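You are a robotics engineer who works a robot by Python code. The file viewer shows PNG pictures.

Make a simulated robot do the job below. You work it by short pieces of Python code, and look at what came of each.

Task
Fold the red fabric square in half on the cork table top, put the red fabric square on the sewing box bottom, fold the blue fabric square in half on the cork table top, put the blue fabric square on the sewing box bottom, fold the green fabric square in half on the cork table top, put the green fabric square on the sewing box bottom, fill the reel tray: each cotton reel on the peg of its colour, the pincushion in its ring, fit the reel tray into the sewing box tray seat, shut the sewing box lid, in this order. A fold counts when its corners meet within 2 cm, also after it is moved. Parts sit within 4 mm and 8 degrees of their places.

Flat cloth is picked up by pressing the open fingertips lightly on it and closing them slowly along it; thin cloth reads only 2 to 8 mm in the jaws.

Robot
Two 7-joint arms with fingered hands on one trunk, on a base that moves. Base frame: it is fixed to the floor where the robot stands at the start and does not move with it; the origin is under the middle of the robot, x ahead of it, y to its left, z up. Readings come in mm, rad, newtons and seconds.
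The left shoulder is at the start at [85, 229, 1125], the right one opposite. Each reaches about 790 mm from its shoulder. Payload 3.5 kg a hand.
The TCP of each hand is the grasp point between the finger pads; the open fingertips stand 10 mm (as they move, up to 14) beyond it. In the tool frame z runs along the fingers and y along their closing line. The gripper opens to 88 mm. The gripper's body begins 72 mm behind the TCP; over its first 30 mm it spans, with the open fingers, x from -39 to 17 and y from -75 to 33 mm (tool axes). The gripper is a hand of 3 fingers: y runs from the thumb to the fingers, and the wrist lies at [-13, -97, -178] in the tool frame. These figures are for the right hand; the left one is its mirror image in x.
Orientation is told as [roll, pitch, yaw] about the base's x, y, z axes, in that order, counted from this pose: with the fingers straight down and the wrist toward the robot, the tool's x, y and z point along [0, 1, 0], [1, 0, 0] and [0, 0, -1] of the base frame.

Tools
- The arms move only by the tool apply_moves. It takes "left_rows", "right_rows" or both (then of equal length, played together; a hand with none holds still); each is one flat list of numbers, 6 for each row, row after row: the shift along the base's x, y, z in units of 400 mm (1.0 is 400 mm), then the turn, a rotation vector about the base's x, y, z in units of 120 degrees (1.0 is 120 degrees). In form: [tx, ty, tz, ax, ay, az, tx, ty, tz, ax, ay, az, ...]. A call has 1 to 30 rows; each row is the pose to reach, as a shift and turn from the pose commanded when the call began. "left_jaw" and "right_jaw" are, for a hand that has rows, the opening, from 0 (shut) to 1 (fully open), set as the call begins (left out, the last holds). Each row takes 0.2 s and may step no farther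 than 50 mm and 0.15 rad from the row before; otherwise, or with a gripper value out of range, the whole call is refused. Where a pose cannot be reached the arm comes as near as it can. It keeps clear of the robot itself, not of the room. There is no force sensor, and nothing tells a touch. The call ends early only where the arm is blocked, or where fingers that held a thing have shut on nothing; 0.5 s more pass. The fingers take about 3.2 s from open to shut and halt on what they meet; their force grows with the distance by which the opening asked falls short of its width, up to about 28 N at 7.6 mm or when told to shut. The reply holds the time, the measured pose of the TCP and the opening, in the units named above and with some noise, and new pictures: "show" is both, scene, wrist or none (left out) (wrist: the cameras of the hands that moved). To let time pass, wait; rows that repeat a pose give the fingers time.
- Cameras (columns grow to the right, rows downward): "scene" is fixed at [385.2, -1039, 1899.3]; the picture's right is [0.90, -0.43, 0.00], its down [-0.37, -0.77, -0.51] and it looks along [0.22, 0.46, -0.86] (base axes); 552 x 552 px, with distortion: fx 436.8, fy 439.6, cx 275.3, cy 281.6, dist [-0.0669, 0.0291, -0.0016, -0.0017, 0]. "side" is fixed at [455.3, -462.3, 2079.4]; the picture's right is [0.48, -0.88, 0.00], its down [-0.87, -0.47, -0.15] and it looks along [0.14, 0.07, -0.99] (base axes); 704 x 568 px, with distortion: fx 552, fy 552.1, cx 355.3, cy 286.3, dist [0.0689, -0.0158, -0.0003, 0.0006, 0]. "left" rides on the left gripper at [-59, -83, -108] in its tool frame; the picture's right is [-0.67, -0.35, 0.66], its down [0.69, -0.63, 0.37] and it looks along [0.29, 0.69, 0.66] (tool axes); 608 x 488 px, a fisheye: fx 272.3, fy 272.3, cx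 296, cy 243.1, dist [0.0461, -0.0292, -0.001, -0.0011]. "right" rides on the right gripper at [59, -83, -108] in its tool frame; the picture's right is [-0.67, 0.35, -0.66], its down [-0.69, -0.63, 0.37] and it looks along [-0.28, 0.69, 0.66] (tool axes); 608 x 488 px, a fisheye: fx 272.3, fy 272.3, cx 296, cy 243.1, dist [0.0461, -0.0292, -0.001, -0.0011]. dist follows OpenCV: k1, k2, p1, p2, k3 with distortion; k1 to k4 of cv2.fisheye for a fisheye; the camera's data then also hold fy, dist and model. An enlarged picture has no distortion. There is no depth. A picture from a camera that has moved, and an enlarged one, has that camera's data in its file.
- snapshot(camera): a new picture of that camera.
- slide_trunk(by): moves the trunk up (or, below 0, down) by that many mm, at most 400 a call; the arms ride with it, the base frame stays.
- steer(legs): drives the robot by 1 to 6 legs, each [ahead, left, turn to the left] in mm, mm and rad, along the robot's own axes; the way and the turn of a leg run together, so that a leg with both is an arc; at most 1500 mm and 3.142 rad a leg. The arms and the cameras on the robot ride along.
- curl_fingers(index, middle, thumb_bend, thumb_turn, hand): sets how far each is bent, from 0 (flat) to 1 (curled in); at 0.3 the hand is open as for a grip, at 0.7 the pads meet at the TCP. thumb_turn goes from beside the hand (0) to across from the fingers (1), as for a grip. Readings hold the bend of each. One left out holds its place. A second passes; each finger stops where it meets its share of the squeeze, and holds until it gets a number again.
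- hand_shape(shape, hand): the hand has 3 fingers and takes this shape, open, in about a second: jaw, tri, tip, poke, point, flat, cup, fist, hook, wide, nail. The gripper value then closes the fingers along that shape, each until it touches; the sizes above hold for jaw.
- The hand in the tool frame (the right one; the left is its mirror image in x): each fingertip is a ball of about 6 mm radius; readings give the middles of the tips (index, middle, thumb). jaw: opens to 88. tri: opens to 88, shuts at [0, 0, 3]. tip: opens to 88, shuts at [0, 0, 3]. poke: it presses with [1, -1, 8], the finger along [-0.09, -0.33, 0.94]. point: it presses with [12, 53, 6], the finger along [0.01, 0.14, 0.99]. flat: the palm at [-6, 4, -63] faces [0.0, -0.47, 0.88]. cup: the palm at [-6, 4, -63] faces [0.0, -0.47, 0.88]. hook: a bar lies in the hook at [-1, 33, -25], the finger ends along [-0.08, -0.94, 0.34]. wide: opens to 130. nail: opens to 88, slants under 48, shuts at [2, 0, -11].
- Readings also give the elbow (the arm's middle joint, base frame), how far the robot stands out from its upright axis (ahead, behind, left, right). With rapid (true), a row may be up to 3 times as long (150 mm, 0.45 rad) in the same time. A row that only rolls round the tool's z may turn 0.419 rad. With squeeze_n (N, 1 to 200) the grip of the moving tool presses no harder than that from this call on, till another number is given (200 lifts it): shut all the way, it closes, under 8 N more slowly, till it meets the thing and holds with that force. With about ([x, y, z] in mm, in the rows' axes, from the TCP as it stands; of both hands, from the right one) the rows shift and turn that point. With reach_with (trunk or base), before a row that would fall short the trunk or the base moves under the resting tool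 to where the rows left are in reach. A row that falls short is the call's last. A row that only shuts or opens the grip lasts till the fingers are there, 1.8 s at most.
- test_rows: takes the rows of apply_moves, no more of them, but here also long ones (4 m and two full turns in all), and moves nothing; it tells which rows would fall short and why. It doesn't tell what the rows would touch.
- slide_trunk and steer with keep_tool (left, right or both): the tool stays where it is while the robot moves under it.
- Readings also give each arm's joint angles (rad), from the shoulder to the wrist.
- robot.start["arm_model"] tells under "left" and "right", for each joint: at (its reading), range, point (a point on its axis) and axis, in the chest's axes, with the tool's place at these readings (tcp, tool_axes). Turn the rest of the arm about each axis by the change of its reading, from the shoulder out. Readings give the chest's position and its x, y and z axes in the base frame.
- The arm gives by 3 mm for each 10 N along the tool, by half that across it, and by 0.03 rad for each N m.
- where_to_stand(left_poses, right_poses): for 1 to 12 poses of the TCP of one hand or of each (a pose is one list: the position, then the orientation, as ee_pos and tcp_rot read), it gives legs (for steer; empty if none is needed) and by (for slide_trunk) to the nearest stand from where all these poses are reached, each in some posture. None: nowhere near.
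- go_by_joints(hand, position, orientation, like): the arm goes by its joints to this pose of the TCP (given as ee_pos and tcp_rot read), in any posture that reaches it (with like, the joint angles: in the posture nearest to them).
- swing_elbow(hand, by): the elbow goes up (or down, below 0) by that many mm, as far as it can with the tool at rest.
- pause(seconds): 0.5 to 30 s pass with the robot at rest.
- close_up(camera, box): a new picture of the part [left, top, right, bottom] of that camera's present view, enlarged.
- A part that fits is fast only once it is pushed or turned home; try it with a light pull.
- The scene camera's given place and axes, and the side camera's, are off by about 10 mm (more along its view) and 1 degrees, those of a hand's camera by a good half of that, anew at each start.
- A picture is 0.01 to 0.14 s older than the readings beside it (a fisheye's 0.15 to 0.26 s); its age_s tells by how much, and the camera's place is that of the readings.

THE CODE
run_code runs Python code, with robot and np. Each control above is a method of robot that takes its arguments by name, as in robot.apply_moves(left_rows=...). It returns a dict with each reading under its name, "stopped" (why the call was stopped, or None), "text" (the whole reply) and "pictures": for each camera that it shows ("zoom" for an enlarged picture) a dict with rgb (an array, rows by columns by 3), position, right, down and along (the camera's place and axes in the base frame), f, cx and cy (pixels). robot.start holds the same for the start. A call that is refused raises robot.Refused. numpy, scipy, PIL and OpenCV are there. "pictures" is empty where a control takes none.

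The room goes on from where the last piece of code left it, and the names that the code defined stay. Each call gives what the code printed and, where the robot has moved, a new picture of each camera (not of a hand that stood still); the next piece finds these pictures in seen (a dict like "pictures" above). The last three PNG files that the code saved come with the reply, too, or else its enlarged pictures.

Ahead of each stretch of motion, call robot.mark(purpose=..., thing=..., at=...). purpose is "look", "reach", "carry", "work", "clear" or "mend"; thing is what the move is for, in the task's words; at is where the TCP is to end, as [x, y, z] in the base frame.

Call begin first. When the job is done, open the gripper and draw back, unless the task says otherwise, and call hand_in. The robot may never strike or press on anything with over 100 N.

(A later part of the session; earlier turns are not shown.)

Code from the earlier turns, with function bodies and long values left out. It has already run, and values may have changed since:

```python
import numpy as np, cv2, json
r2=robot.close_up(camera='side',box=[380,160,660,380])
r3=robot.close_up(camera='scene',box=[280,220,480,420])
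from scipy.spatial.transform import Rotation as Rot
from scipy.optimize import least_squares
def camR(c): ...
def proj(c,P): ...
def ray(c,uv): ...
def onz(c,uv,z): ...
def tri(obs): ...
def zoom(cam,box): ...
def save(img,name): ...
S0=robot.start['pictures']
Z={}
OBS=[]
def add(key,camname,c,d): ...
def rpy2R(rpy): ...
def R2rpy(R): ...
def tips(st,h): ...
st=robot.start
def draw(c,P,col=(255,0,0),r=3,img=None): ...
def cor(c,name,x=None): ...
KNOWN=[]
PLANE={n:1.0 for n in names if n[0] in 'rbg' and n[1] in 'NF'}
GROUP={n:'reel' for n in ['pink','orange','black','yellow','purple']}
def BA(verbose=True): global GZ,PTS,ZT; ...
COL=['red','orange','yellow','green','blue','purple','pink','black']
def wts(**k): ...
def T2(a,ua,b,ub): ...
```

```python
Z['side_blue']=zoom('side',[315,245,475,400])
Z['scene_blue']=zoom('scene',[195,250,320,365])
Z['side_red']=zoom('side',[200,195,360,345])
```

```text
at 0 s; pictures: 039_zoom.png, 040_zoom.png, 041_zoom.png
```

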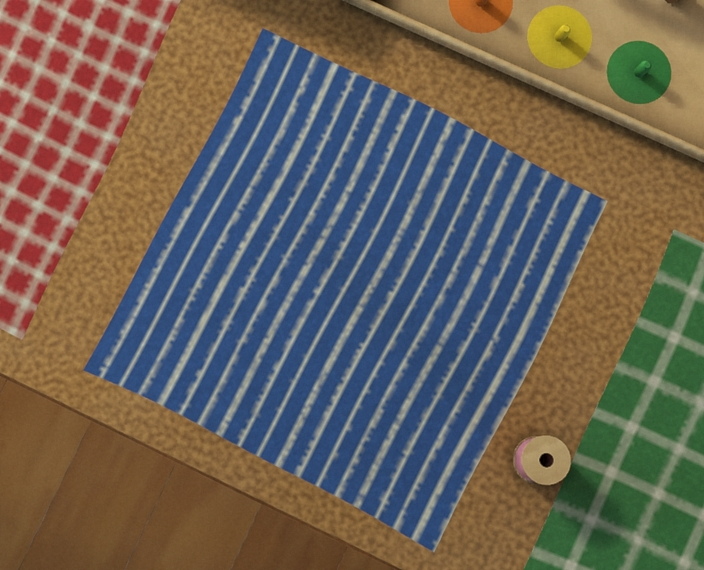

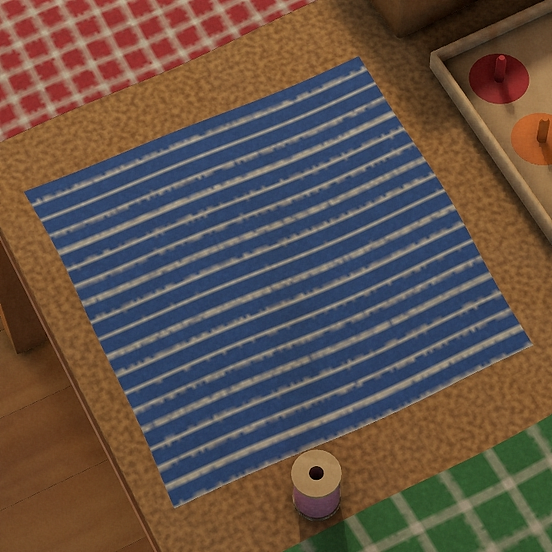

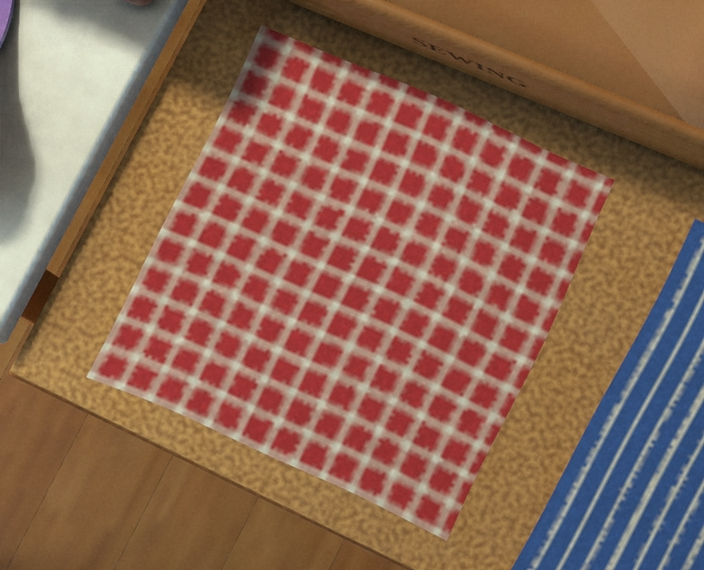

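```python
AM=robot.start['arm_model']
def fk(h,q):
    m=AM[h]; R=np.eye(3); t=np.zeros(3); pts=[]
    for i in range(7):
        a=np.array(m['axis'][i]); a/=np.linalg.norm(a); p=np.array(m['point'][i])
        pts.append(R@p+t)
        Ri=Rot.from_rotvec(a*(q[i]-m['at'][i])).as_matrix()
        t=t+R@(p-Ri@p); R=R@Ri
    return R@np.array(m['tcp'])+t, R@np.array(m['tool_axes']).T, np.array(pts)
def chest(s): return np.array(s['chest position']),np.array(s['chest axes']).T
def ik(h,P,Rw,ch,q0,w=0.02):
    cp,cR=ch; Pl=cR.T@(np.array(P)-cp); Rl=cR.T@Rw; rg=np.array(AM[h]['range'])
    mid=rg.mean(1); hw=(rg[:,1]-rg[:,0])/2
    def f(q):
        p,R,_=fk(h,q); return np.r_[(p-Pl),Rot.from_matrix(R@Rl.T).as_rotvec()*300,0.3*((q-mid)/hw)**3,w*(q-q0)]
    s=least_squares(f,np.clip(q0,rg[:,0]+.03,rg[:,1]-.03),bounds=(rg[:,0]+.02,rg[:,1]-.02))
    p,R,pts=fk(h,s.x); return s.x,np.linalg.norm(s.fun[:6]),cR@pts[3]+cp
for h in ['left','right']:
    p,R,pts=fk(h,st[h+'_joint angles']); cp,cR=chest(st); print(cR@p+cp,cR@pts[3]+cp,R2rpy(cR@R))
def chest_at(bx,by,hd,dz=0,dx=0,bow=0.2043):
    Rz=Rot.from_euler('z',hd).as_matrix()
    return np.array([bx,by,0])+Rz@np.array([35.6+dx,2.4,1098+dz]), Rz@Rot.from_euler('y',bow).as_matrix()
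rng=np.random.default_rng(0)
for h,y in [('left',-90),('right',-290)]:
  for dz in [0,-100]:
    ch=chest_at(175,-200,0.05,dz)
    for P,pit in [((575,y,790),0),((575,y,930),0),((520,y,795),-.5),((660,y,795),0),((760,y,1010),-.2),((880,y,800),-.25)]:
        sols=[]
        for k in range(8):
            rg=np.array(AM[h]['range']); q0=np.array(st[h+'_joint angles']) if k==0 else rng.uniform(rg[:,0],rg[:,1])
            q,e,el=ik(h,P,rpy2R([0,pit,0.07]),ch,q0); sols.append((e,q,el))
        b=min(sols,key=lambda s:s[0]); print(h,dz,P,'from start: %.1f'%sols[0][0],sols[0][1],sols[0][2].round(),'| best %.1f'%b[0],b[1])
```

```text
[ 401.95  -26.81 1263.1 ] [ 248.1   260.66 1378.18] [-0. -0.  0.]
[ 308.15 -397.22 1239.45] [  55.27 -523.14 1203.38] [-0. -0.  0.]
left 0 (575, -90, 790) from start: 0.0 [ 0.35  0.14 -0.56  2.29  0.6  -2.28  1.43] [307.  71. 796.] | best 0.0 [ 0.35  0.14 -0.56  2.29  0.6  -2.28  1.43]
left 0 (575, -90, 930) from start: 0.0 [ 1.91  0.98 -1.56  2.46  1.6  -1.81  2.55] [ 511.  189. 1191.] | best 0.0 [ 1.89  0.98 -1.54  2.46  1.6  -1.83  2.55]
left 0 (520, -90, 795) from start: 0.0 [-0.08  0.28 -0.87  2.43 -0.46 -1.46  1.25] [166. 107. 802.] | best 0.0 [-0.12  0.24 -0.85  2.43 -0.49 -1.4   1.18]
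left 0 (660, -90, 795) from start: 0.0 [ 1.03  0.71 -1.04  2.04  1.06 -1.94  2.  ] [475. 189. 948.] | best 0.0 [ 1.03  0.71 -1.04  2.04  1.06 -1.94  2.  ]
left 0 (760, -90, 1010) from start: 0.0 [ 1.77  0.91 -1.26  1.87  1.42 -1.71  1.95] [ 524.  181. 1157.] | best 0.0 [ 1.77  0.91 -1.26  1.87  1.42 -1.71  1.95]
left 0 (880, -90, 800) from start: 0.0 [ 1.24  0.44 -0.96  1.14  0.63 -1.2   1.43] [524.  99. 969.] | best 0.0 [ 1.24  0.44 -0.96  1.14  0.63 -1.2   1.43]
left -100 (575, -90, 790) from start: 0.0 [ 1.71  0.93 -1.52  2.44  1.49 -1.92  2.59] [ 521.  191. 1037.] | best 0.0 [ 1.71  0.93 -1.52  2.44  1.49 -1.92  2.59]
left -100 (575, -90, 930) from start: 0.0 [ 2.2   1.1  -1.48  2.39  1.93 -1.75  2.36] [ 469.  197. 1165.] | best 0.0 [ 2.28  1.1  -1.58  2.4  -2.23  1.66 -1.81]
left -100 (520, -90, 795) from start: 35.1 [-0.43 -0.38 -0.88  2.49 -0.64 -1.14  0.43] [110. -96. 755.] | best 35.1 [-0.43 -0.38 -0.88  2.49  1.88  1.14  2.96]
left -100 (660, -90, 795) from start: 0.0 [ 1.6   0.92 -1.36  2.15  1.43 -1.79  2.22] [ 519.  197. 1010.] | best 0.0 [ 1.6   0.92 -1.36  2.15  1.43 -1.79  2.22]
left -100 (760, -90, 1010) from start: 0.0 [ 2.    0.94 -1.26  1.75  1.67 -1.75  1.84] [ 510.  171. 1120.] | best 0.0 [ 2.    0.94 -1.26  1.75  1.67 -1.75  1.84]
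left -100 (880, -90, 800) from start: 0.0 [ 1.4   0.55 -0.97  1.29  0.88 -1.4   1.47] [541. 117. 925.] | best 0.0 [ 1.4   0.55 -0.97  1.29  0.88 -1.4   1.47]
right 0 (575, -290, 790) from start: 81.0 [-1.13  2.55  0.97  2.42  0.86 -1.09  2.34] [ 470. -607. 1200.] | best 0.0 [ 0.16 -0.08 -0.37  2.36  2.1   2.11  2.63]
right 0 (575, -290, 930) from start: 18.6 [-1.13  2.55  1.45  2.44  1.46 -1.48  2.23] [ 470. -601. 1211.] | best 18.6 [-1.13  2.55  1.45  2.44  1.46 -1.48  2.23]
right 0 (520, -290, 795) from start: 136.3 [-1.13  2.55  0.71  2.49  0.24 -1.32  2.76] [ 468. -612. 1194.] | best 0.0 [-0.23  0.29 -0.76  2.49 -0.46 -1.25  1.07]
right 0 (660, -290, 795) from start: 90.4 [-1.13  2.55  1.01  2.21  0.93 -0.92  2.11] [ 470. -607. 1200.] | best 0.0 [ 0.92  0.81 -0.95  2.13  1.03 -1.87  1.87]
right 0 (760, -290, 1010) from start: 40.5 [-1.13  2.55  1.51  1.94  1.36 -1.18  1.72] [ 469. -600. 1213.] | best 0.0 [ 1.63  1.05 -1.13  1.98  1.4  -1.68  1.82]
right 0 (880, -290, 800) from start: 179.2 [-1.13  2.55  1.01  1.83  0.66 -0.6   2.01] [ 470. -607. 1200.] | best 0.0 [ 1.12  0.58 -0.86  1.3   0.65 -1.16  1.3 ]
right -100 (575, -290, 790) from start: 32.2 [-1.13  2.55  1.3   2.45  1.28 -1.36  2.26] [ 470. -602. 1107.] | best 2.3 [ 2.66  0.53 -2.55  2.49 -2.73  0.88 -0.59]
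right -100 (575, -290, 930) from start: 0.0 [-0.69  2.55  1.38  2.33  1.9  -1.45  2.07] [ 433. -583. 1183.] | best 0.0 [ 2.2   1.23 -1.5   2.48 -2.26  1.68 -1.9 ]
right -100 (520, -290, 795) from start: 115.8 [-1.13  2.55  1.1   2.49  0.72 -1.43  2.53] [ 470. -605. 1102.] | best 57.5 [ 2.81 -0.38 -2.31  2.49  1.41 -1.52 -2.26]
right -100 (660, -290, 795) from start: 42.6 [-1.13  2.55  1.29  2.19  1.29 -1.16  1.97] [ 470. -602. 1107.] | best 0.0 [ 1.98  1.05 -1.85  2.24 -2.61  1.35 -1.69]
right -100 (760, -290, 1010) from start: 36.0 [-0.95  2.55  1.57  1.82  1.65 -1.31  1.57] [ 457. -591. 1146.] | best 0.0 [ 1.94  1.11 -1.21  1.86  1.67 -1.68  1.73]
right -100 (880, -290, 800) from start: 132.5 [-1.13  2.55  1.18  1.78  0.94 -0.69  1.76] [ 470. -604. 1104.] | best 0.0 [ 1.07 -0.17  0.35  1.42  2.4   1.51  2.66]
at 0 s; pictures: none, as the robot has not moved
```

```python
ST=dict(robot.start)
LOG=[]
def upd(r,quiet=False):
    global ST
    for k,v in r.items():
        if k not in('pictures','text'): ST[k]=v
    LOG.append({k:v for k,v in r.items() if k not in('pictures',)})
    if r.get('stopped'): print('STOPPED:',r['stopped'])
    if not quiet: show()
    return r
def show():
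    for h in ['left','right']:
        print(h,ST[h+'_ee_pos'],ST[h+'_tcp_rot'],'open',ST[h+'_opening'],'q',np.round(ST[h+'_joint angles'],2),'el',ST[h+'_elbow'],'tips',ST[h+'_fingertips'])
    print('t',ST['t'],'base',ST['robot x, y, heading'],'chest',ST['chest position'],np.round(ST['chest axes'][0],3),ST['trunk travel left (down, up)'])
def leg_to(x,y,hd):
    bx,by,bh=ST['robot x, y, heading']; d=np.array([x-bx,y-by]); dh=hd-bh; a=-(bh+dh/2)
    v=np.array([[np.cos(a),-np.sin(a)],[np.sin(a),np.cos(a)]])@d
    if abs(dh)>1e-4: v*= (dh/2)/np.sin(dh/2)
    return [float(v[0]),float(v[1]),float(dh)]
robot.mark(purpose='reach',thing='red fabric square',at=[575,-187,792])
r=upd(robot.steer(legs=[leg_to(140,-212,0.047)]))
print(r['text'])
```

```text
left [548.7, -219.2, 1261.3] [0.002, 0.002, 0.047] open 87.6 q [ 2.74  0.78 -1.5   1.58  2.55 -1.94  2.  ] el [378.0, 63.0, 1378.0] tips [[-5.1, 49.1, 2.2], [8.8, 50.1, 3.3], [-0.5, -49.6, 1.0]]
right [472.2, -593.6, 1236.9] [0.0, 0.0, 0.049] open 87.8 q [-1.04  1.76  2.23  1.9   2.74 -2.28  1.35] el [223.0, -730.0, 1204.0] tips [[5.5, 49.4, 1.9], [-9.0, 49.2, 3.2], [0.1, -50.0, 1.2]]
t 2.4 base [144.3, -209.1, 0.045] chest [176.6, -210.2, 1098.0] [ 0.98  0.05 -0.2 ] [-178.0, 277.0]
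t: 2.4
left_ee_pos: [548.7, -219.2, 1261.3]
left_tcp_rot: [0.002, 0.002, 0.047]
left_opening: 87.6
left_shape: jaw
left_bend: [0.3, 0.3, 0.3, 0.97]
left_fingertips: [[-5.1, 49.1, 2.2], [8.8, 50.1, 3.3], [-0.5, -49.6, 1.0]]
left_joint angles: [2.737, 0.78, -1.501, 1.578, 2.552, -1.941, 2.002]
left_elbow: [378.0, 63.0, 1378.0]
right_ee_pos: [472.2, -593.6, 1236.9]
right_tcp_rot: [0.0, 0.0, 0.049]
right_opening: 87.8
right_shape: jaw
right_bend: [0.3, 0.3, 0.3, 0.97]
right_fingertips: [[5.5, 49.4, 1.9], [-9.0, 49.2, 3.2], [0.1, -50.0, 1.2]]
right_joint angles: [-1.038, 1.756, 2.231, 1.895, 2.735, -2.276, 1.346]
right_elbow: [223.0, -730.0, 1204.0]
trunk travel left (down, up): [-178.0, 277.0]
robot x, y, heading: [144.3, -209.1, 0.045]
stands out: [470.0, 260.0, 320.0, 600.0]
chest position: [176.6, -210.2, 1098.0]
chest axes: [[0.9781, 0.0463, -0.2031], [-0.0469, 0.9989, 0.0019], [0.2029, 0.0076, 0.9792]]
at 2 s; pictures: scene, right, left, side
```

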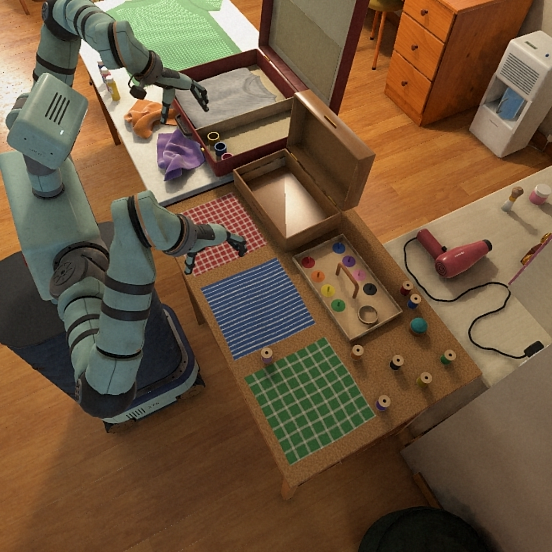

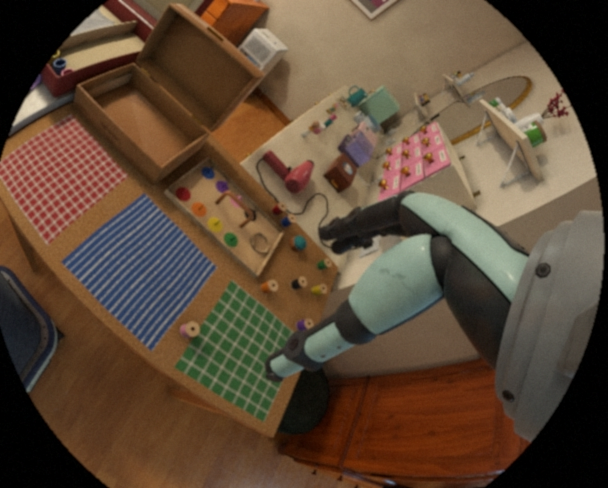

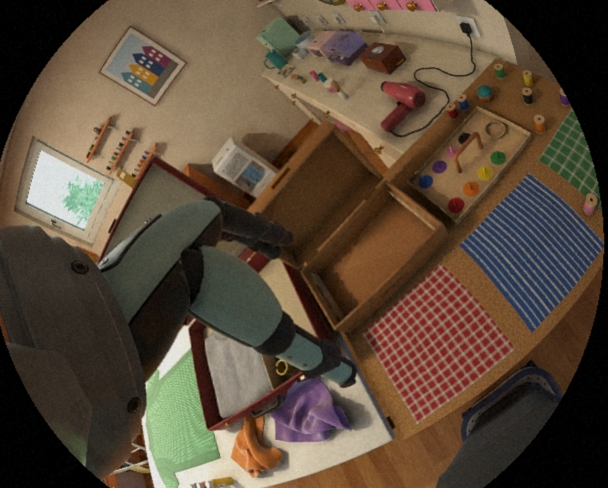

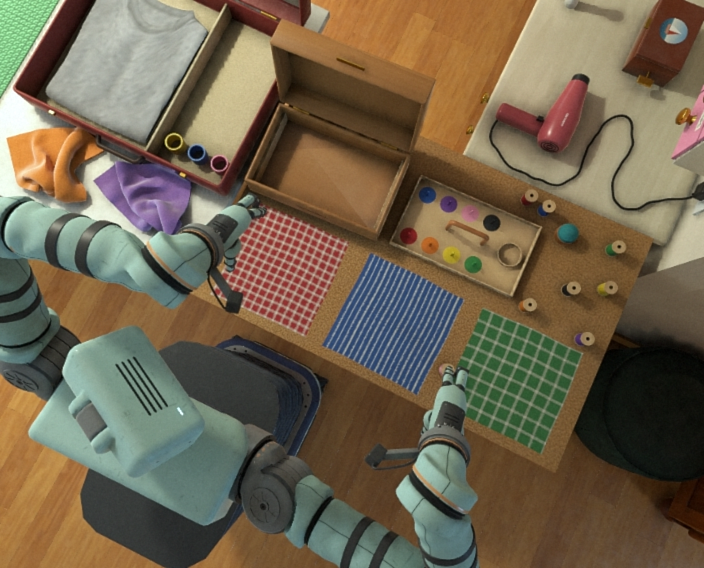

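```python
from scipy.spatial.transform import Slerp
CMD={}
def sync(h=None):
    for k in ([h] if h else ['left','right']): CMD[k]=(np.array(ST[k+'_ee_pos'],float),rpy2R(ST[k+'_tcp_rot']))
sync()
def ang(A,B): return np.linalg.norm(Rot.from_matrix(A@B.T).as_rotvec())
def asR(o): 
    o=np.asarray(o,float); return o if o.shape==(3,3) else rpy2R(o)
def plan(L=None,R=None,step=40,astep=0.13):
    # waypoints: (pos, rpy|R|None [, step mm]); both lists equally long
    W={h:w for h,w in (('left',L),('right',R)) if w is not None}
    cur={h:CMD[h] for h in W}; out={h:[] for h in W}
    for i in range(len(next(iter(W.values())))):
        n=1; tg={}
        for h in W:
            w=W[h][i]; p=np.array(w[0],float) if w[0] is not None else cur[h][0]; Rm=asR(w[1]) if len(w)>1 and w[1] is not None else cur[h][1]
            s=w[2] if len(w)>2 else step
            tg[h]=(p,Rm); n=max(n,int(np.ceil(np.linalg.norm(p-cur[h][0])/s-1e-6)),int(np.ceil(ang(Rm,cur[h][1])/astep-1e-6)))
        for h in W:
            rv=Rot.from_matrix(tg[h][1]@cur[h][1].T).as_rotvec()
            for k in range(1,n+1):
                out[h].append((cur[h][0]+(tg[h][0]-cur[h][0])*k/n,Rot.from_rotvec(rv*k/n).as_matrix()@cur[h][1]))
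            cur[h]=tg[h]
    return out
def torows(h,poses):
    p0,Rc=CMD[h]; rows=[]
    for p,Rm in poses: rows+=list((p-p0)/400)+list(Rot.from_matrix(Rm@Rc.T).as_rotvec()/np.radians(120))
    return [float(v) for v in rows]
def test(L=None,R=None,**k):
    o=plan(L,R,**k); n=len(next(iter(o.values())))
    if n>30:
        ii=np.unique(np.linspace(0,n-1,30).round().astype(int)); o={h:[v[i] for i in ii] for h,v in o.items()}
    r=robot.test_rows(**{h+'_rows':torows(h,v) for h,v in o.items()}); print(n,'rows:',r['text']); return r
def move(L=None,R=None,lj=None,rj=None,step=40,astep=0.13,quiet=False,**kw):
    o=plan(L,R,step,astep); n=len(next(iter(o.values())))
    for a in range(0,n,30):
        args={h+'_rows':torows(h,v[a:a+30]) for h,v in o.items()}
        if a==0:
            if lj is not None: args['left_jaw']=float(lj)
            if rj is not None: args['right_jaw']=float(rj)
        r=upd(robot.apply_moves(**args,**kw),quiet=True)
        for h,v in o.items(): CMD[h]=v[a:a+30][-1]
        if r.get('stopped'):
            print(r['text']); sync(); break
    for h in o:
        print(h,'err',np.array(ST[h+'_ee_pos'])-CMD[h][0],'ang %.3f'%ang(rpy2R(ST[h+'_tcp_rot']),CMD[h][1]))
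    extra=[l for l in r['text'].split('\n') if l.split(':')[0] not in robot.start]
    if extra and not r.get('stopped'): print('MSG',extra)
    if not quiet: show()
    return r
def cloth_frame(c):
    q={k:PTS[c+k][:2] for k in['NL','FL','FR','NR']}
    ctr=sum(q.values())/4; ex=(q['FL']+q['FR']-q['NL']-q['NR']); ey=(q['NL']+q['FL']-q['NR']-q['FR'])
    th=(np.arctan2(ex[1],ex[0])+np.arctan2(-ey[0],ey[1]))/2
    return ctr,th
def W(fr,u,v,z):
    c,th=fr; return np.array([c[0]+u*np.cos(th)-v*np.sin(th),c[1]+u*np.sin(th)+v*np.cos(th),z])
H1={k:seen[k] for k in ['left','right']}; ST1=dict(ST)
fr=cloth_frame('r'); print(fr)
test(L=[(W(fr,0,98,900),[0,0,fr[1]]),(W(fr,0,98,790),None),(W(fr,0,98,930),None),(W(fr,60,98,795),[0,.25,fr[1]])])
test(R=[(W(fr,0,-98,900),[0,0,fr[1]])])
for h,s in [('left',1),('right',-1)]:
    print(ik(h,W(fr,0,98*s,900),rpy2R([0,0,fr[1]]),chest(ST),np.array([1.5,0.9,-1.3,2.2,1.3,-1.8,2.1])))
```

```text
(array([ 575.54, -187.28]), np.float64(0.06915877448336183))
21 rows: every row is in reach
left fingertips at the last pose, as now bent (base frame): [[675.0, -86.0, 782.0], [674.0, -72.0, 781.0], [579.0, -88.0, 808.0]]
12 rows: right hand would fall short: row 11, 12 (row 11: joint 1, 2 at its end (1 is at the shoulder); short by 18.0 mm and 0.0 rad; another posture of the arm reaches the last pose; with reach_with the robot looks for a place from which the rows are in reach)
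right fingertips at the last pose, as now bent (base frame): [[630.0, -275.0, 900.0], [632.0, -289.0, 899.0], [531.0, -287.0, 901.0]]
(array([ 1.64,  1.01, -1.42,  2.38,  1.47, -1.87,  2.41]), np.float64(0.0007202841656149048), array([ 474.46,  199.12, 1129.05]))
(array([ 1.61,  1.  , -1.38,  2.36,  1.46, -1.85,  2.34]), np.float64(0.0006510886819895523), array([ 511.28, -587.4 , 1120.62]))
at 2 s; pictures: scene, side
```

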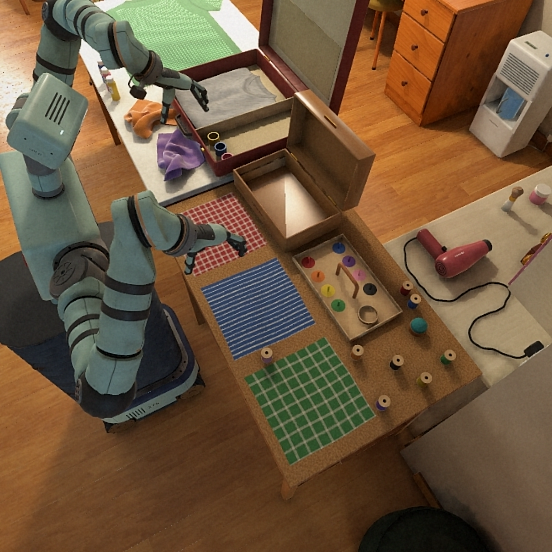

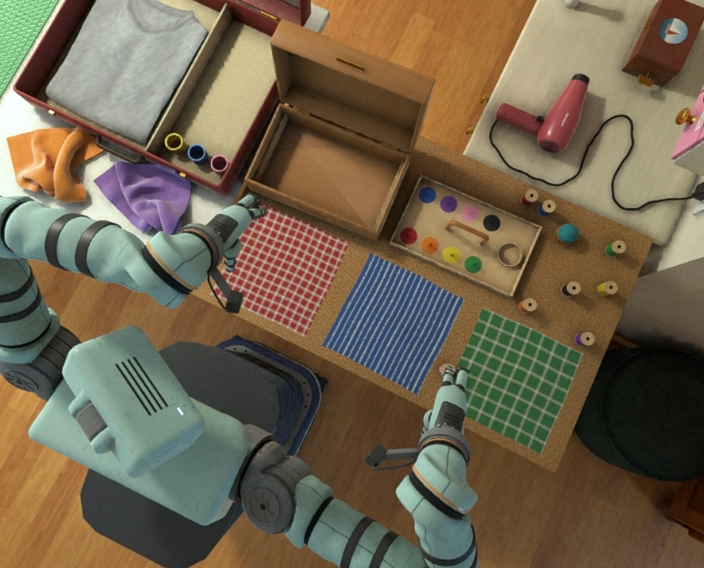

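```python
robot.mark(purpose='reach',thing='red fabric square',at=list(W(fr,0,98,792)))
move(L=[(W(fr,0,98,890),[0,0,fr[1]])],lj=0.5,step=45,quiet=True)
robot.mark(purpose='reach',thing='red fabric square',at=list(W(fr,0,-98,792)))
r=upd(robot.go_by_joints(hand='right',position=[float(v) for v in W(fr,0,-98,890)],orientation=[0,0,float(fr[1])],like=[1.6,1.0,-1.38,2.36,1.46,-1.85,2.34]))
CMD['right']=(W(fr,0,-98,890),rpy2R([0,0,fr[1]]))
```

```text
left err [-0.57  1.21  1.5 ] ang 0.005
MSG ["left joints allow a turn about the tool's z of: [1.047, -0.524]"]
left [568.1, -87.2, 891.5] [0.0, 0.0, 0.073] open 42.8 q [ 1.92  1.   -1.74  2.4   1.38 -1.62  2.48] el [475.0, 180.0, 1190.0] tips [[-5.0, 28.0, 4.2], [9.5, 27.6, 2.8], [-0.1, -28.2, 2.6]]
right [582.0, -285.1, 890.2] [0.002, -0.002, 0.068] open 87.8 q [ 1.58  0.99 -1.39  2.38  1.43 -1.86  2.36] el [511.0, -587.0, 1114.0] tips [[5.5, 49.4, 1.9], [-9.0, 49.2, 3.2], [0.1, -50.0, 1.2]]
t 10.6 base [144.2, -208.9, 0.045] chest [177.6, -208.0, 1098.3] [ 0.98  0.05 -0.2 ] [-178.0, 277.0]
at 11 s; pictures: scene, right, left, side
```

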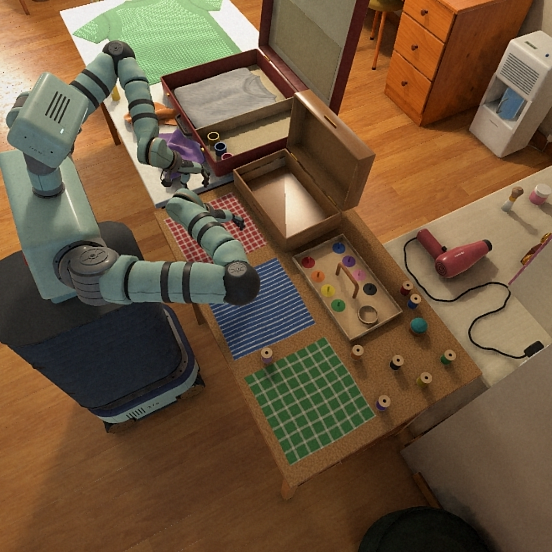

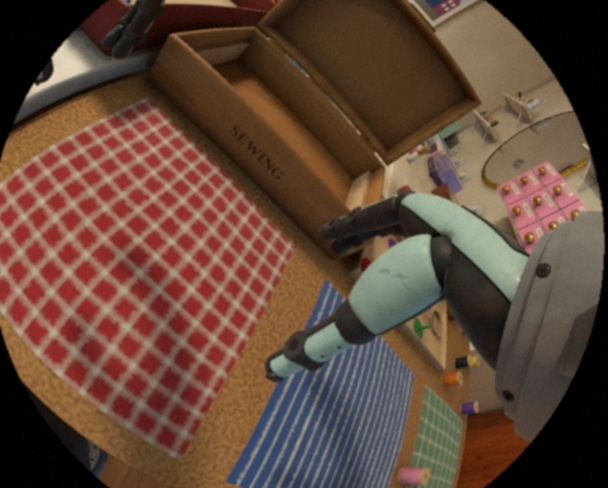

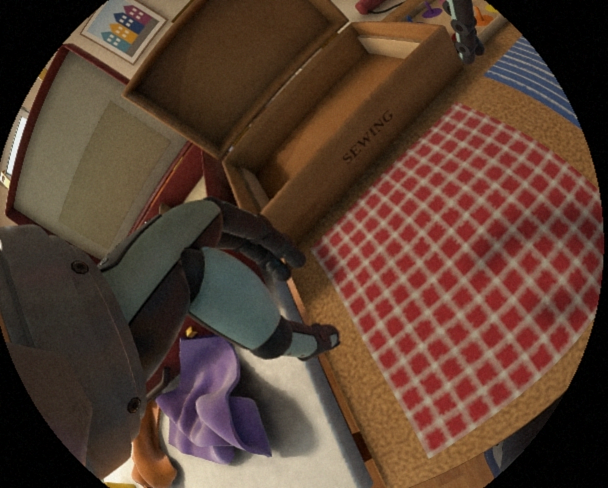

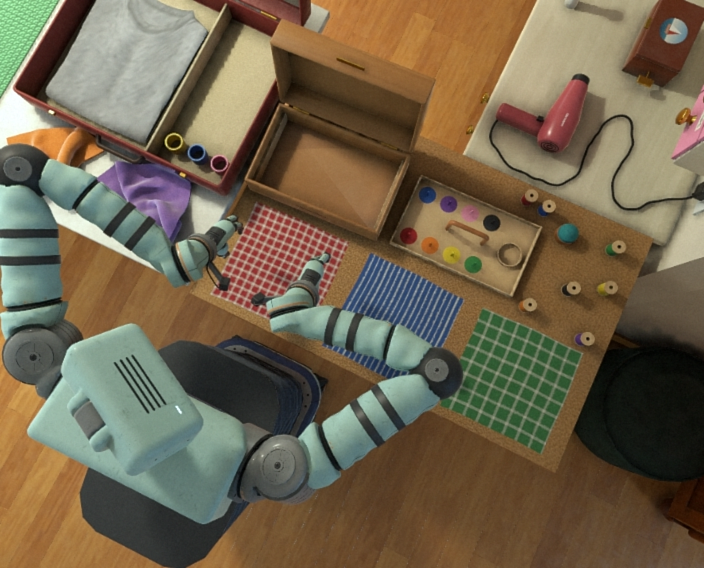

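```python
H2={k:seen[k] for k in ['left','right']}; ST2=dict(ST)
def ortho(c,name,xr,yr,z,res=0.5,grid=0):
    # image: up = +x, right = -y
    xs=np.arange(xr[1],xr[0],-res); ys=np.arange(yr[1],yr[0],-res)
    X,Y=np.meshgrid(xs,ys,indexing='ij'); cc=cor(c,name)
    P=np.c_[X.ravel(),Y.ravel(),np.full(X.size,z)]
    uv=proj(cc,P).astype(np.float32)
    uv[((P-cc['position'])@camR(cc)[2])<0]=-10
    im=cv2.remap(np.ascontiguousarray(c['rgb']),uv[:,0].reshape(X.shape),uv[:,1].reshape(X.shape),cv2.INTER_CUBIC)
    if grid:
        for x in np.arange(np.ceil(xr[0]/grid)*grid,xr[1],grid):
            r=int(round((xr[1]-x)/res)); cv2.line(im,(0,r),(8,r),(255,255,0),1); cv2.putText(im,str(int(x)),(9,r+4),0,0.38,(255,255,0),1)
            for y in np.arange(np.ceil(yr[0]/grid)*grid,yr[1],grid): cv2.drawMarker(im,(int(round((yr[1]-y)/res)),r),(0,255,255),cv2.MARKER_CROSS,5,1)
        for y in np.arange(np.ceil(yr[0]/grid)*grid,yr[1],grid):
            q=int(round((yr[1]-y)/res)); cv2.putText(im,str(int(y)),(q-14,12),0,0.38,(255,255,0),1)
    return im
xr=(410,760);yr=(-380,-20)
ims=[ortho(c,n,xr,yr,ZT+1,0.8,50) for c,n in [(Z['side_a'],'side'),(H1['left'],'left'),(H2['left'],'left'),(H2['right'],'right')]]
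save(np.vstack([np.hstack(ims[:2]),np.hstack(ims[2:])]),'a0.png')
```

```text
at 11 s; pictures: a0.png
```

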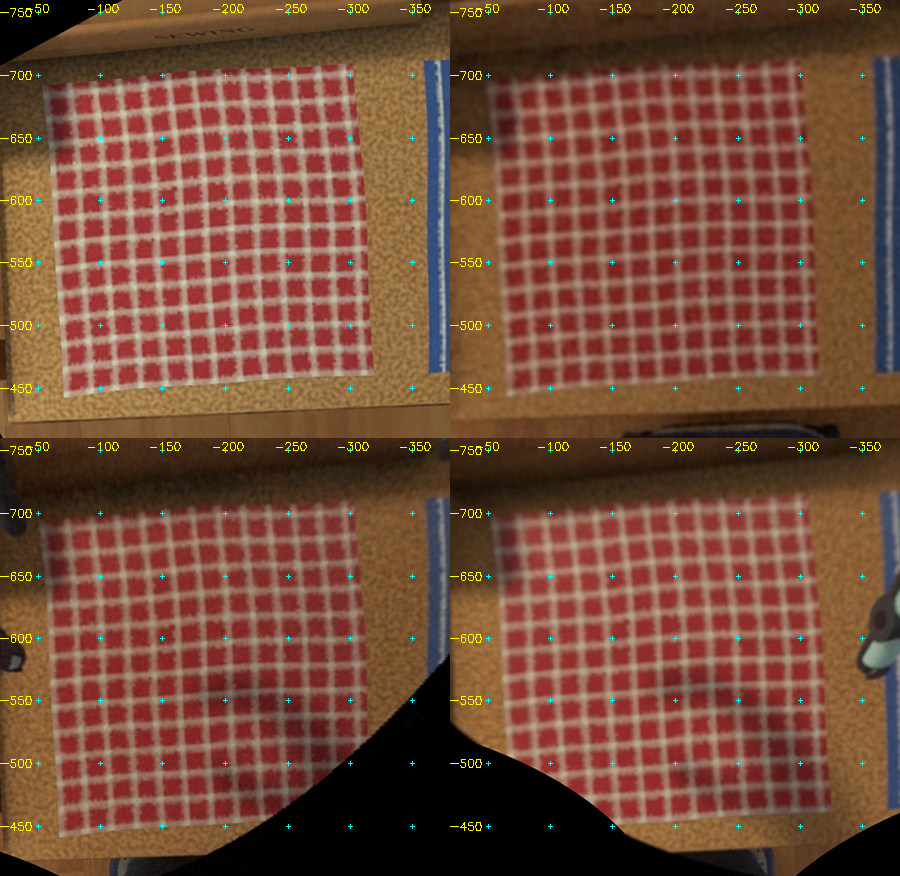

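```python
def patch(c,name,P,half,res):
    im=ortho(c,name,(P[0]-half,P[0]+half),(P[1]-half,P[1]+half),P[2],res).astype(np.float32)
    return im
def feat(im,res):
    g=np.log(im[...,1]+im[...,2]+10)-0.5*np.log(im[...,0]+10)
    g=cv2.GaussianBlur(g,(0,0),1.2/res); return g-cv2.GaussianBlur(g,(0,0),8/res)
def match(ref,rn,c,cn,P,half=18,srch=8,res=0.5):
    uv=proj(cor(c,cn),P)[0]; Hh,Ww=c['rgb'].shape[:2]
    if not(5<uv[0]<Ww-5 and 5<uv[1]<Hh-5): return None
    A=patch(ref,rn,P,half+srch,res); B=patch(c,cn,P,half+srch,res)
    if (B.sum(2)<12).mean()>0.0 or (A.sum(2)<12).mean()>0: return None
    n=int(srch/res); a=feat(A,res)[n:-n,n:-n]; b=feat(B,res)
    m=cv2.matchTemplate(b,a,cv2.TM_CCOEFF_NORMED); i,j=np.unravel_index(m.argmax(),m.shape)
    if m.max()<0.8 or i in(0,m.shape[0]-1) or j in(0,m.shape[1]-1): return None
    di=0.5*(m[i-1,j]-m[i+1,j])/(m[i-1,j]-2*m[i,j]+m[i+1,j]); dj=0.5*(m[i,j-1]-m[i,j+1])/(m[i,j-1]-2*m[i,j]+m[i,j+1])
    Q=np.array(P)+[-(i+di-n)*res,-(j+dj-n)*res,0]
    return Q,proj(cor(c,cn),Q)[0],m.max()
Z['side_full']=S0['side']
OBS=[o for o in OBS if o[1] in('side','scene')]
REF={}
for cl,ref in [('r',Z['side_a']),('g',Z['side_b'])]:
    f_=cloth_frame(cl)
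    for u in(-95,0,95):
        for v in(-95,0,95):
            n=f'{cl}_{u}_{v}'; P=W(f_,u,v,ZT+1); REF[n]=(ref,P); PLANE[n]=1.0
            OBS.append((n,'side',ref,proj(cor(ref,'side'),P)[0]))
def addmatches(c,cn,keys=None,w=0.4):
    out=[]
    for n,(ref,P) in REF.items():
        if keys and n[0] not in keys: continue
        P=onz(cor(ref,'side'),[o[3] for o in OBS if o[0]==n][0],ZT+1)
        m=match(ref,'side',c,cn,P)
        if m: OBS.append((n,cn,c,m[1],w if cn in('left','right') else 0.6)); out.append((n,(m[0]-P)[:2].round(1).tolist()))
    print(cn,out)
addmatches(Z['scene_a'],'scene','r');addmatches(Z['scene_b'],'scene','g')
for HH in (S0,H1,H2):
    for h in('left','right'): addmatches(HH[h],h)
sd=BA()
for c in 'rbg':
    q=[PTS[c+k] for k in['NL','FL','FR','NR']]; print(c,cloth_frame(c),[round(float(np.linalg.norm(q[i]-q[i-1])),1) for i in range(4)])
```

```text
scene [('r_-95_-95', [-0.4, -0.3]), ('r_-95_0', [-0.5, -0.4]), ('r_-95_95', [-0.7, -0.6]), ('r_0_-95', [-0.5, -0.3]), ('r_0_0', [-0.7, -0.5]), ('r_0_95', [-0.8, -0.6]), ('r_95_-95', [-0.7, -0.4]), ('r_95_0', [-0.9, -0.6]), ('r_95_95', [-1.1, -0.7])]
scene [('g_-95_-95', [0.7, -0.2]), ('g_-95_0', [0.5, -0.0]), ('g_-95_95', [0.4, -0.2]), ('g_0_-95', [0.7, 0.1]), ('g_0_0', [0.5, 0.1]), ('g_0_95', [0.3, -0.1]), ('g_95_-95', [0.5, 0.2]), ('g_95_0', [0.3, 0.3]), ('g_95_95', [0.2, 0.2])]
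left [('r_-95_-95', [0.1, -0.1]), ('r_-95_0', [0.8, 0.7]), ('r_-95_95', [1.4, 1.5]), ('r_0_-95', [1.3, -1.1]), ('r_0_0', [1.9, -0.1]), ('r_0_95', [2.6, 0.8]), ('r_95_-95', [2.6, -1.8]), ('r_95_0', [3.2, -0.9]), ('r_95_95', [3.7, 0.1])]
right [('r_-95_-95', [0.3, -0.3]), ('r_-95_0', [0.1, 0.4]), ('r_-95_95', [0.0, 1.2]), ('r_0_-95', [0.3, 0.0]), ('r_0_0', [0.4, 0.6]), ('r_0_95', [0.4, 1.4]), ('r_95_-95', [0.2, 0.6]), ('r_95_0', [0.5, 1.1]), ('r_95_95', [0.3, 1.6])]
left [('r_-95_-95', [0.3, 3.4]), ('r_-95_0', [0.8, 4.1]), ('r_-95_95', [1.4, 4.9]), ('r_0_-95', [1.4, 2.7]), ('r_0_0', [2.0, 3.5]), ('r_0_95', [2.5, 4.5]), ('r_95_-95', [2.6, 2.1]), ('r_95_0', [3.1, 3.1]), ('r_95_95', [3.6, 3.9]), ('g_0_95', [-1.1, -1.8]), ('g_95_0', [0.0, -3.9]), ('g_95_95', [0.5, -3.1])]
right [('r_-95_-95', [-0.5, 2.2]), ('r_-95_0', [-1.0, 3.4]), ('r_0_-95', [0.3, 2.5]), ('r_0_0', [0.1, 3.5]), ('r_0_95', [-0.4, 5.0]), ('r_95_-95', [0.8, 2.8]), ('r_95_0', [0.7, 3.8]), ('r_95_95', [0.4, 4.9]), ('g_-95_-95', [1.4, -2.3]), ('g_-95_0', [1.1, -1.8]), ('g_-95_95', [0.9, -1.7]), ('g_0_0', [1.8, -1.0]), ('g_0_95', [0.9, -0.7]), ('g_95_0', [1.7, -0.0]), ('g_95_95', [1.7, 0.2])]
left [('r_-95_0', [-2.0, 2.4]), ('r_-95_95', [-1.4, 3.3]), ('r_0_-95', [-1.5, 0.6]), ('r_0_0', [-0.9, 1.6]), ('r_0_95', [-0.2, 2.7]), ('r_95_-95', [0.1, -0.3]), ('r_95_0', [0.7, 0.9]), ('r_95_95', [1.4, 2.2])]
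right [('r_-95_-95', [1.6, -5.4]), ('r_-95_0', [1.2, -2.9]), ('r_0_-95', [3.8, -4.5]), ('r_0_0', [3.5, -2.5]), ('r_0_95', [3.4, 0.2]), ('r_95_-95', [5.0, -3.8]), ('r_95_0', [5.1, -2.1]), ('r_95_95', [5.1, 0.1])]
cost 51.617474363595754 ZT 782.491026274344 +- 2.371507776955954 {'boxtop': np.float64(851.0200315927814), 'disc': np.float64(788.8427632026234), 'reel': np.float64(824.159542899609), 'traytop': np.float64(798.5691453998242)}
scene [-8.89  2.3   2.59 -0.28 -0.25  0.72]
side [ 1.13  4.8  -5.36  0.16  0.29 -0.14]
left [ -1.85  -2.42 -11.21   0.24  -0.02   0.35]
right [-11.51   0.84 -11.78  -0.09  -0.34  -0.04]
big [('rFL', 'scene', 2.3)]
known [0.2, 0.5, 2.3, 0.5, 2.1, 0.8, 0.8, 0.5, 0.1]
r (array([ 576.13, -186.42]), np.float64(0.07175456156326017)) [247.0, 248.7, 247.1, 246.9]
b (array([ 590.73, -484.71]), np.float64(0.01942243913949919)) [247.1, 249.1, 247.4, 248.1]
g (array([ 604.24, -783.51]), np.float64(0.05485630191420296)) [247.5, 248.3, 248.3, 249.2]
at 11 s; pictures: none, as the robot has not moved
```

```python
def circ(im,c,P,rad,col,sc=1,off=(0,0)):
    P=np.array(P); d=P-c['position']; d/=np.linalg.norm(d); a=np.cross(d,[0.3,0.2,1]); a/=np.linalg.norm(a); b=np.cross(d,a)
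    t=np.linspace(0,2*np.pi,40); poly(im,c,P+rad*(np.outer(np.cos(t),a)+np.outer(np.sin(t),b)),col,sc,off)
def poly(im,c,P,col,sc=1,off=(0,0)):
    uv=(proj(c,P)-off+0.5)*sc-0.5
    if np.abs(uv).max()<1e4: cv2.polylines(im,[np.round(uv*16).astype(np.int32)],False,col,1,cv2.LINE_AA,4)
def crop(c,box,sc):
    return cv2.resize(np.ascontiguousarray(c['rgb'][box[1]:box[3],box[0]:box[2]]),None,fx=sc,fy=sc,interpolation=cv2.INTER_CUBIC)
ims=[]
for HH,s in [(H2,ST2),(S0,robot.start)]:
  row=[]
  for h in('left','right'):
    box=(230,200,380,400); im=crop(HH[h],box,3)
    im=np.clip(255*(im/255.)**0.65,0,255).astype(np.uint8)
    for P in tips(s,h):
        circ(im,HH[h],P,6,(255,255,0),3,box[:2]); circ(im,cor(HH[h],h),P,6,(0,255,0),3,box[:2])
    row.append(im)
  ims.append(np.hstack(row))
save(ims[0],'a0.png'); save(ims[1],'a1.png')
```

```text
at 11 s; pictures: a0.png, a1.png
```

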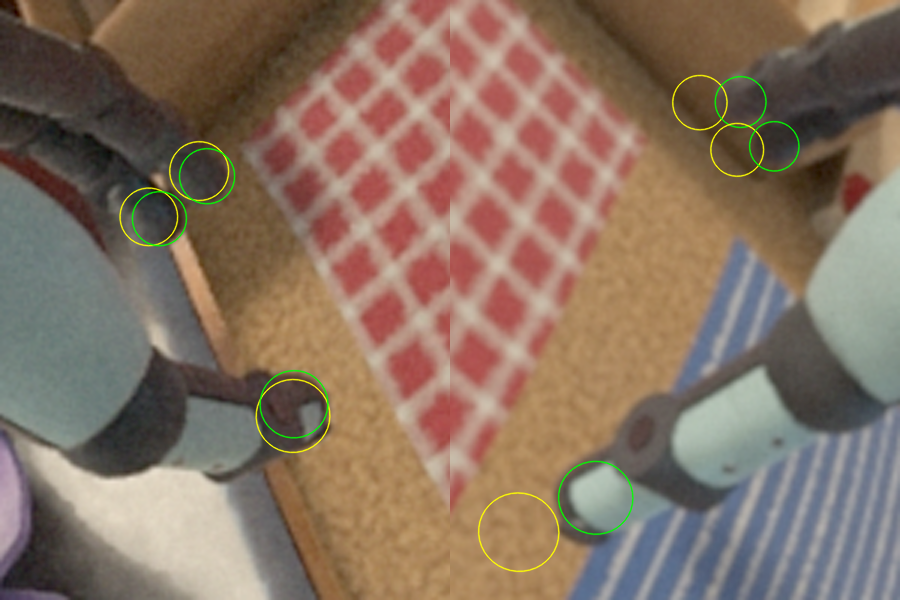

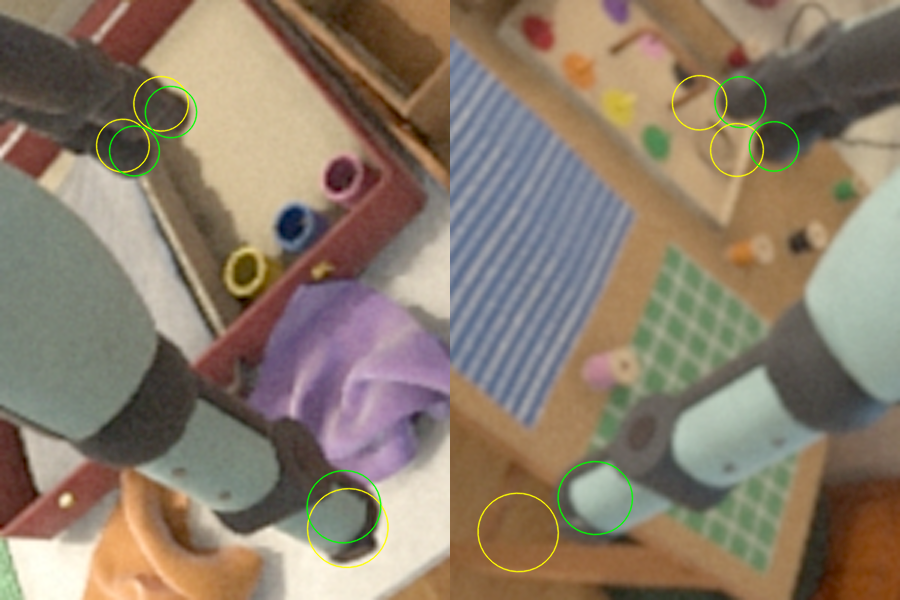

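```python
def uncrop(u,box,sc): return (np.array(u,float)+0.5)/sc-0.5+np.array(box[:2])
box=(230,200,380,400)
for HH,s,h,us in [(H2,ST2,'left',[(201,176),(155,211),(297,411)]),(S0,robot.start,'left',[(164,111),(126,146),(344,522)]),(H2,ST2,'right',[(295,103),(326,138),(144,505)])]:
    for u,P in zip(us,tips(s,h)): KNOWN.append((h,HH[h],uncrop(u,box,3),P,0.9))
sd=BA()
for c in 'rbg':
    q=[PTS[c+k] for k in['NL','FL','FR','NR']]; print(c,cloth_frame(c),[round(float(np.linalg.norm(q[i]-q[i-1])),1) for i in range(4)])
for n in ['xNL','xNR','xFL','xFR']: print(n,PTS[n])
```

```text
cost 60.43823224713188 ZT 780.6225026007413 +- 0.8605917130110019 {'boxtop': np.float64(849.1980526084043), 'disc': np.float64(787.2577222152386), 'reel': np.float64(822.7382483829971), 'traytop': np.float64(797.0256857025132)}
scene [-9.43  2.04  3.27 -0.25 -0.31  0.74]
side [ 0.07  5.7  -4.17  0.09  0.22 -0.14]
left [-1.03 -2.38 -9.    0.25 -0.03  0.36]
right [-12.19   0.78  -9.93  -0.08  -0.33  -0.04]
big [('rFL', 'scene', 2.3)]
known [0.4, 0.7, 2.2, 0.7, 2.3, 0.8, 1.0, 0.8, 0.5, 0.4, 2.0, 1.5, 0.6, 1.5, 1.9, 0.5, 2.2, 1.0]
r (array([ 577.26, -186.26]), np.float64(0.07181305721815248)) [247.0, 248.9, 247.2, 247.1]
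b (array([ 591.84, -484.66]), np.float64(0.019343832781577613)) [247.2, 249.3, 247.6, 248.3]
g (array([ 605.33, -783.67]), np.float64(0.054640488158611944)) [247.7, 248.6, 248.6, 249.5]
xNL [712.29 -24.4  849.2 ]
xNR [ 747.96 -354.07  849.16]
xFL [915.87  -3.69 849.19]
xFR [ 947.13 -335.31  849.25]
at 11 s; pictures: none, as the robot has not moved
```

```python
fr=cloth_frame('r'); th=fr[1]
robot.mark(purpose='reach',thing='red fabric square',at=list(W(fr,0,98,790)))
move(L=[(W(fr,0,98,815),[0,0,th],15),(W(fr,0,98,797),None,9),(W(fr,0,98,790),None,3.5)],
     R=[(W(fr,0,-98,815),[0,0,th],15),(W(fr,0,-98,797),None,9),(W(fr,0,-98,790),None,3.5)],rj=0.5)
```

```text
left err [-1.13  1.72  1.4 ] ang 0.001
right err [-0.29  0.01  0.3 ] ang 0.005
MSG ["left joints allow a turn about the tool's z of: [4.189, -0.349]", "right joints allow a turn about the tool's z of: [0.349, -1.047]"]
left [569.1, -86.8, 791.4] [0.0, 0.0, 0.073] open 42.8 q [ 1.66  0.87 -1.83  2.27  1.07 -1.63  2.56] el [493.0, 170.0, 1109.0] tips [[-5.0, 28.0, 4.2], [9.5, 27.6, 2.8], [-0.1, -28.2, 2.6]]
right [584.0, -284.0, 790.3] [0.002, -0.002, 0.068] open 42.9 q [ 1.35  0.89 -1.5   2.25  1.07 -1.78  2.33] el [506.0, -582.0, 1038.0] tips [[4.7, 27.8, 4.4], [-9.5, 27.8, 3.1], [-0.2, -28.2, 1.8]]
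t 13.5 base [144.2, -208.9, 0.045] chest [177.6, -208.0, 1098.3] [ 0.98  0.05 -0.2 ] [-178.0, 277.0]
at 13 s; pictures: scene, right, left, side
```

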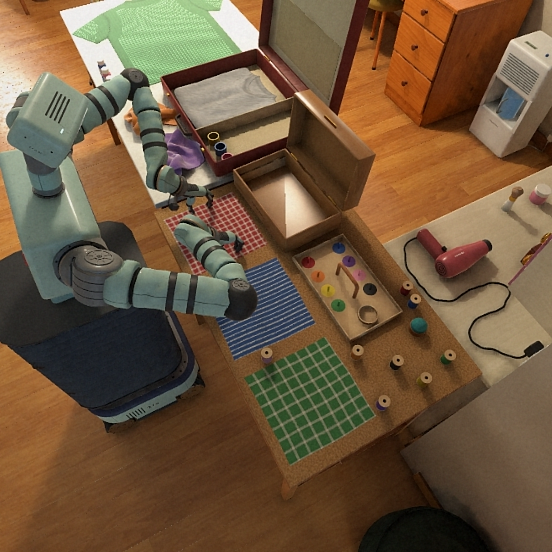

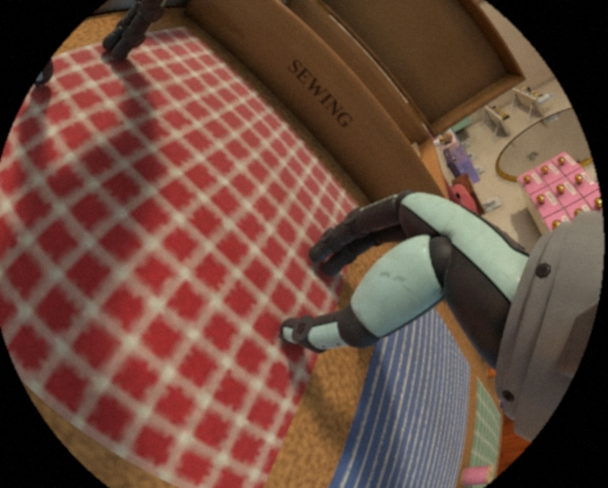

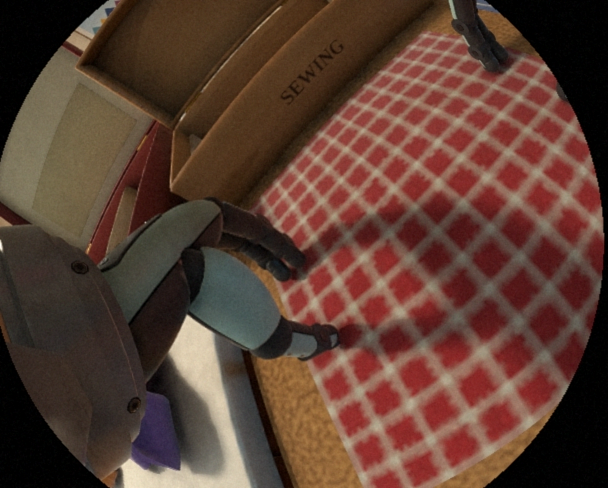

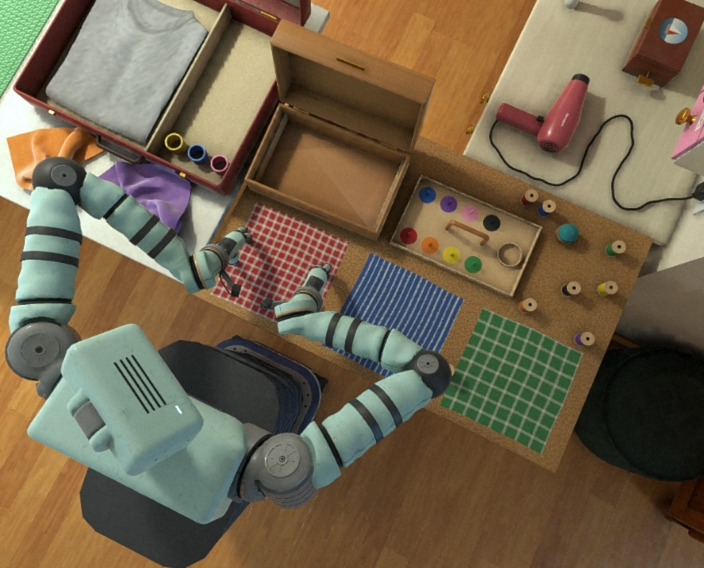

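```python
H3={k:seen[k] for k in ['left','right']}; ST3=dict(ST)
for h in('left','right'): addmatches(H3[h],h,'r')
sd=BA()
a=zoom('left',[250,220,390,370]); b=zoom('right',[240,220,380,370]); c=zoom('right',[10,0,170,110])
```

```text
left [('r_0_0', [-1.8, 0.1]), ('r_0_95', [-1.7, -1.8]), ('r_95_-95', [-3.8, 1.9]), ('r_95_0', [-3.6, -0.1])]
right [('r_0_-95', [-0.5, 0.9]), ('r_0_0', [-0.5, -0.3]), ('r_95_-95', [-1.7, 0.8]), ('r_95_0', [-1.7, -0.5]), ('r_95_95', [-1.9, -1.9])]
cost 69.38667768645435 ZT 779.1655936737579 +- 0.7573278667889936 {'boxtop': np.float64(847.7420901363325), 'disc': np.float64(785.7986132464956), 'reel': np.float64(821.4358144314319), 'traytop': np.float64(795.5953875692742)}
scene [-8.82  2.28  1.6  -0.21 -0.32  0.74]
side [ 0.2   5.76 -5.3   0.09  0.2  -0.14]
left [-1.32 -2.53 -8.88  0.28 -0.08  0.38]
right [-12.39   1.16  -9.68  -0.07  -0.35  -0.01]
big [('rFL', 'scene', 2.3)]
known [0.4, 0.7, 2.2, 0.6, 2.3, 0.9, 1.1, 0.8, 0.6, 0.6, 2.0, 1.3, 0.8, 1.7, 1.7, 0.9, 1.9, 1.2]
at 13 s; pictures: 052_zoom.png, 053_zoom.png, 054_zoom.png
```

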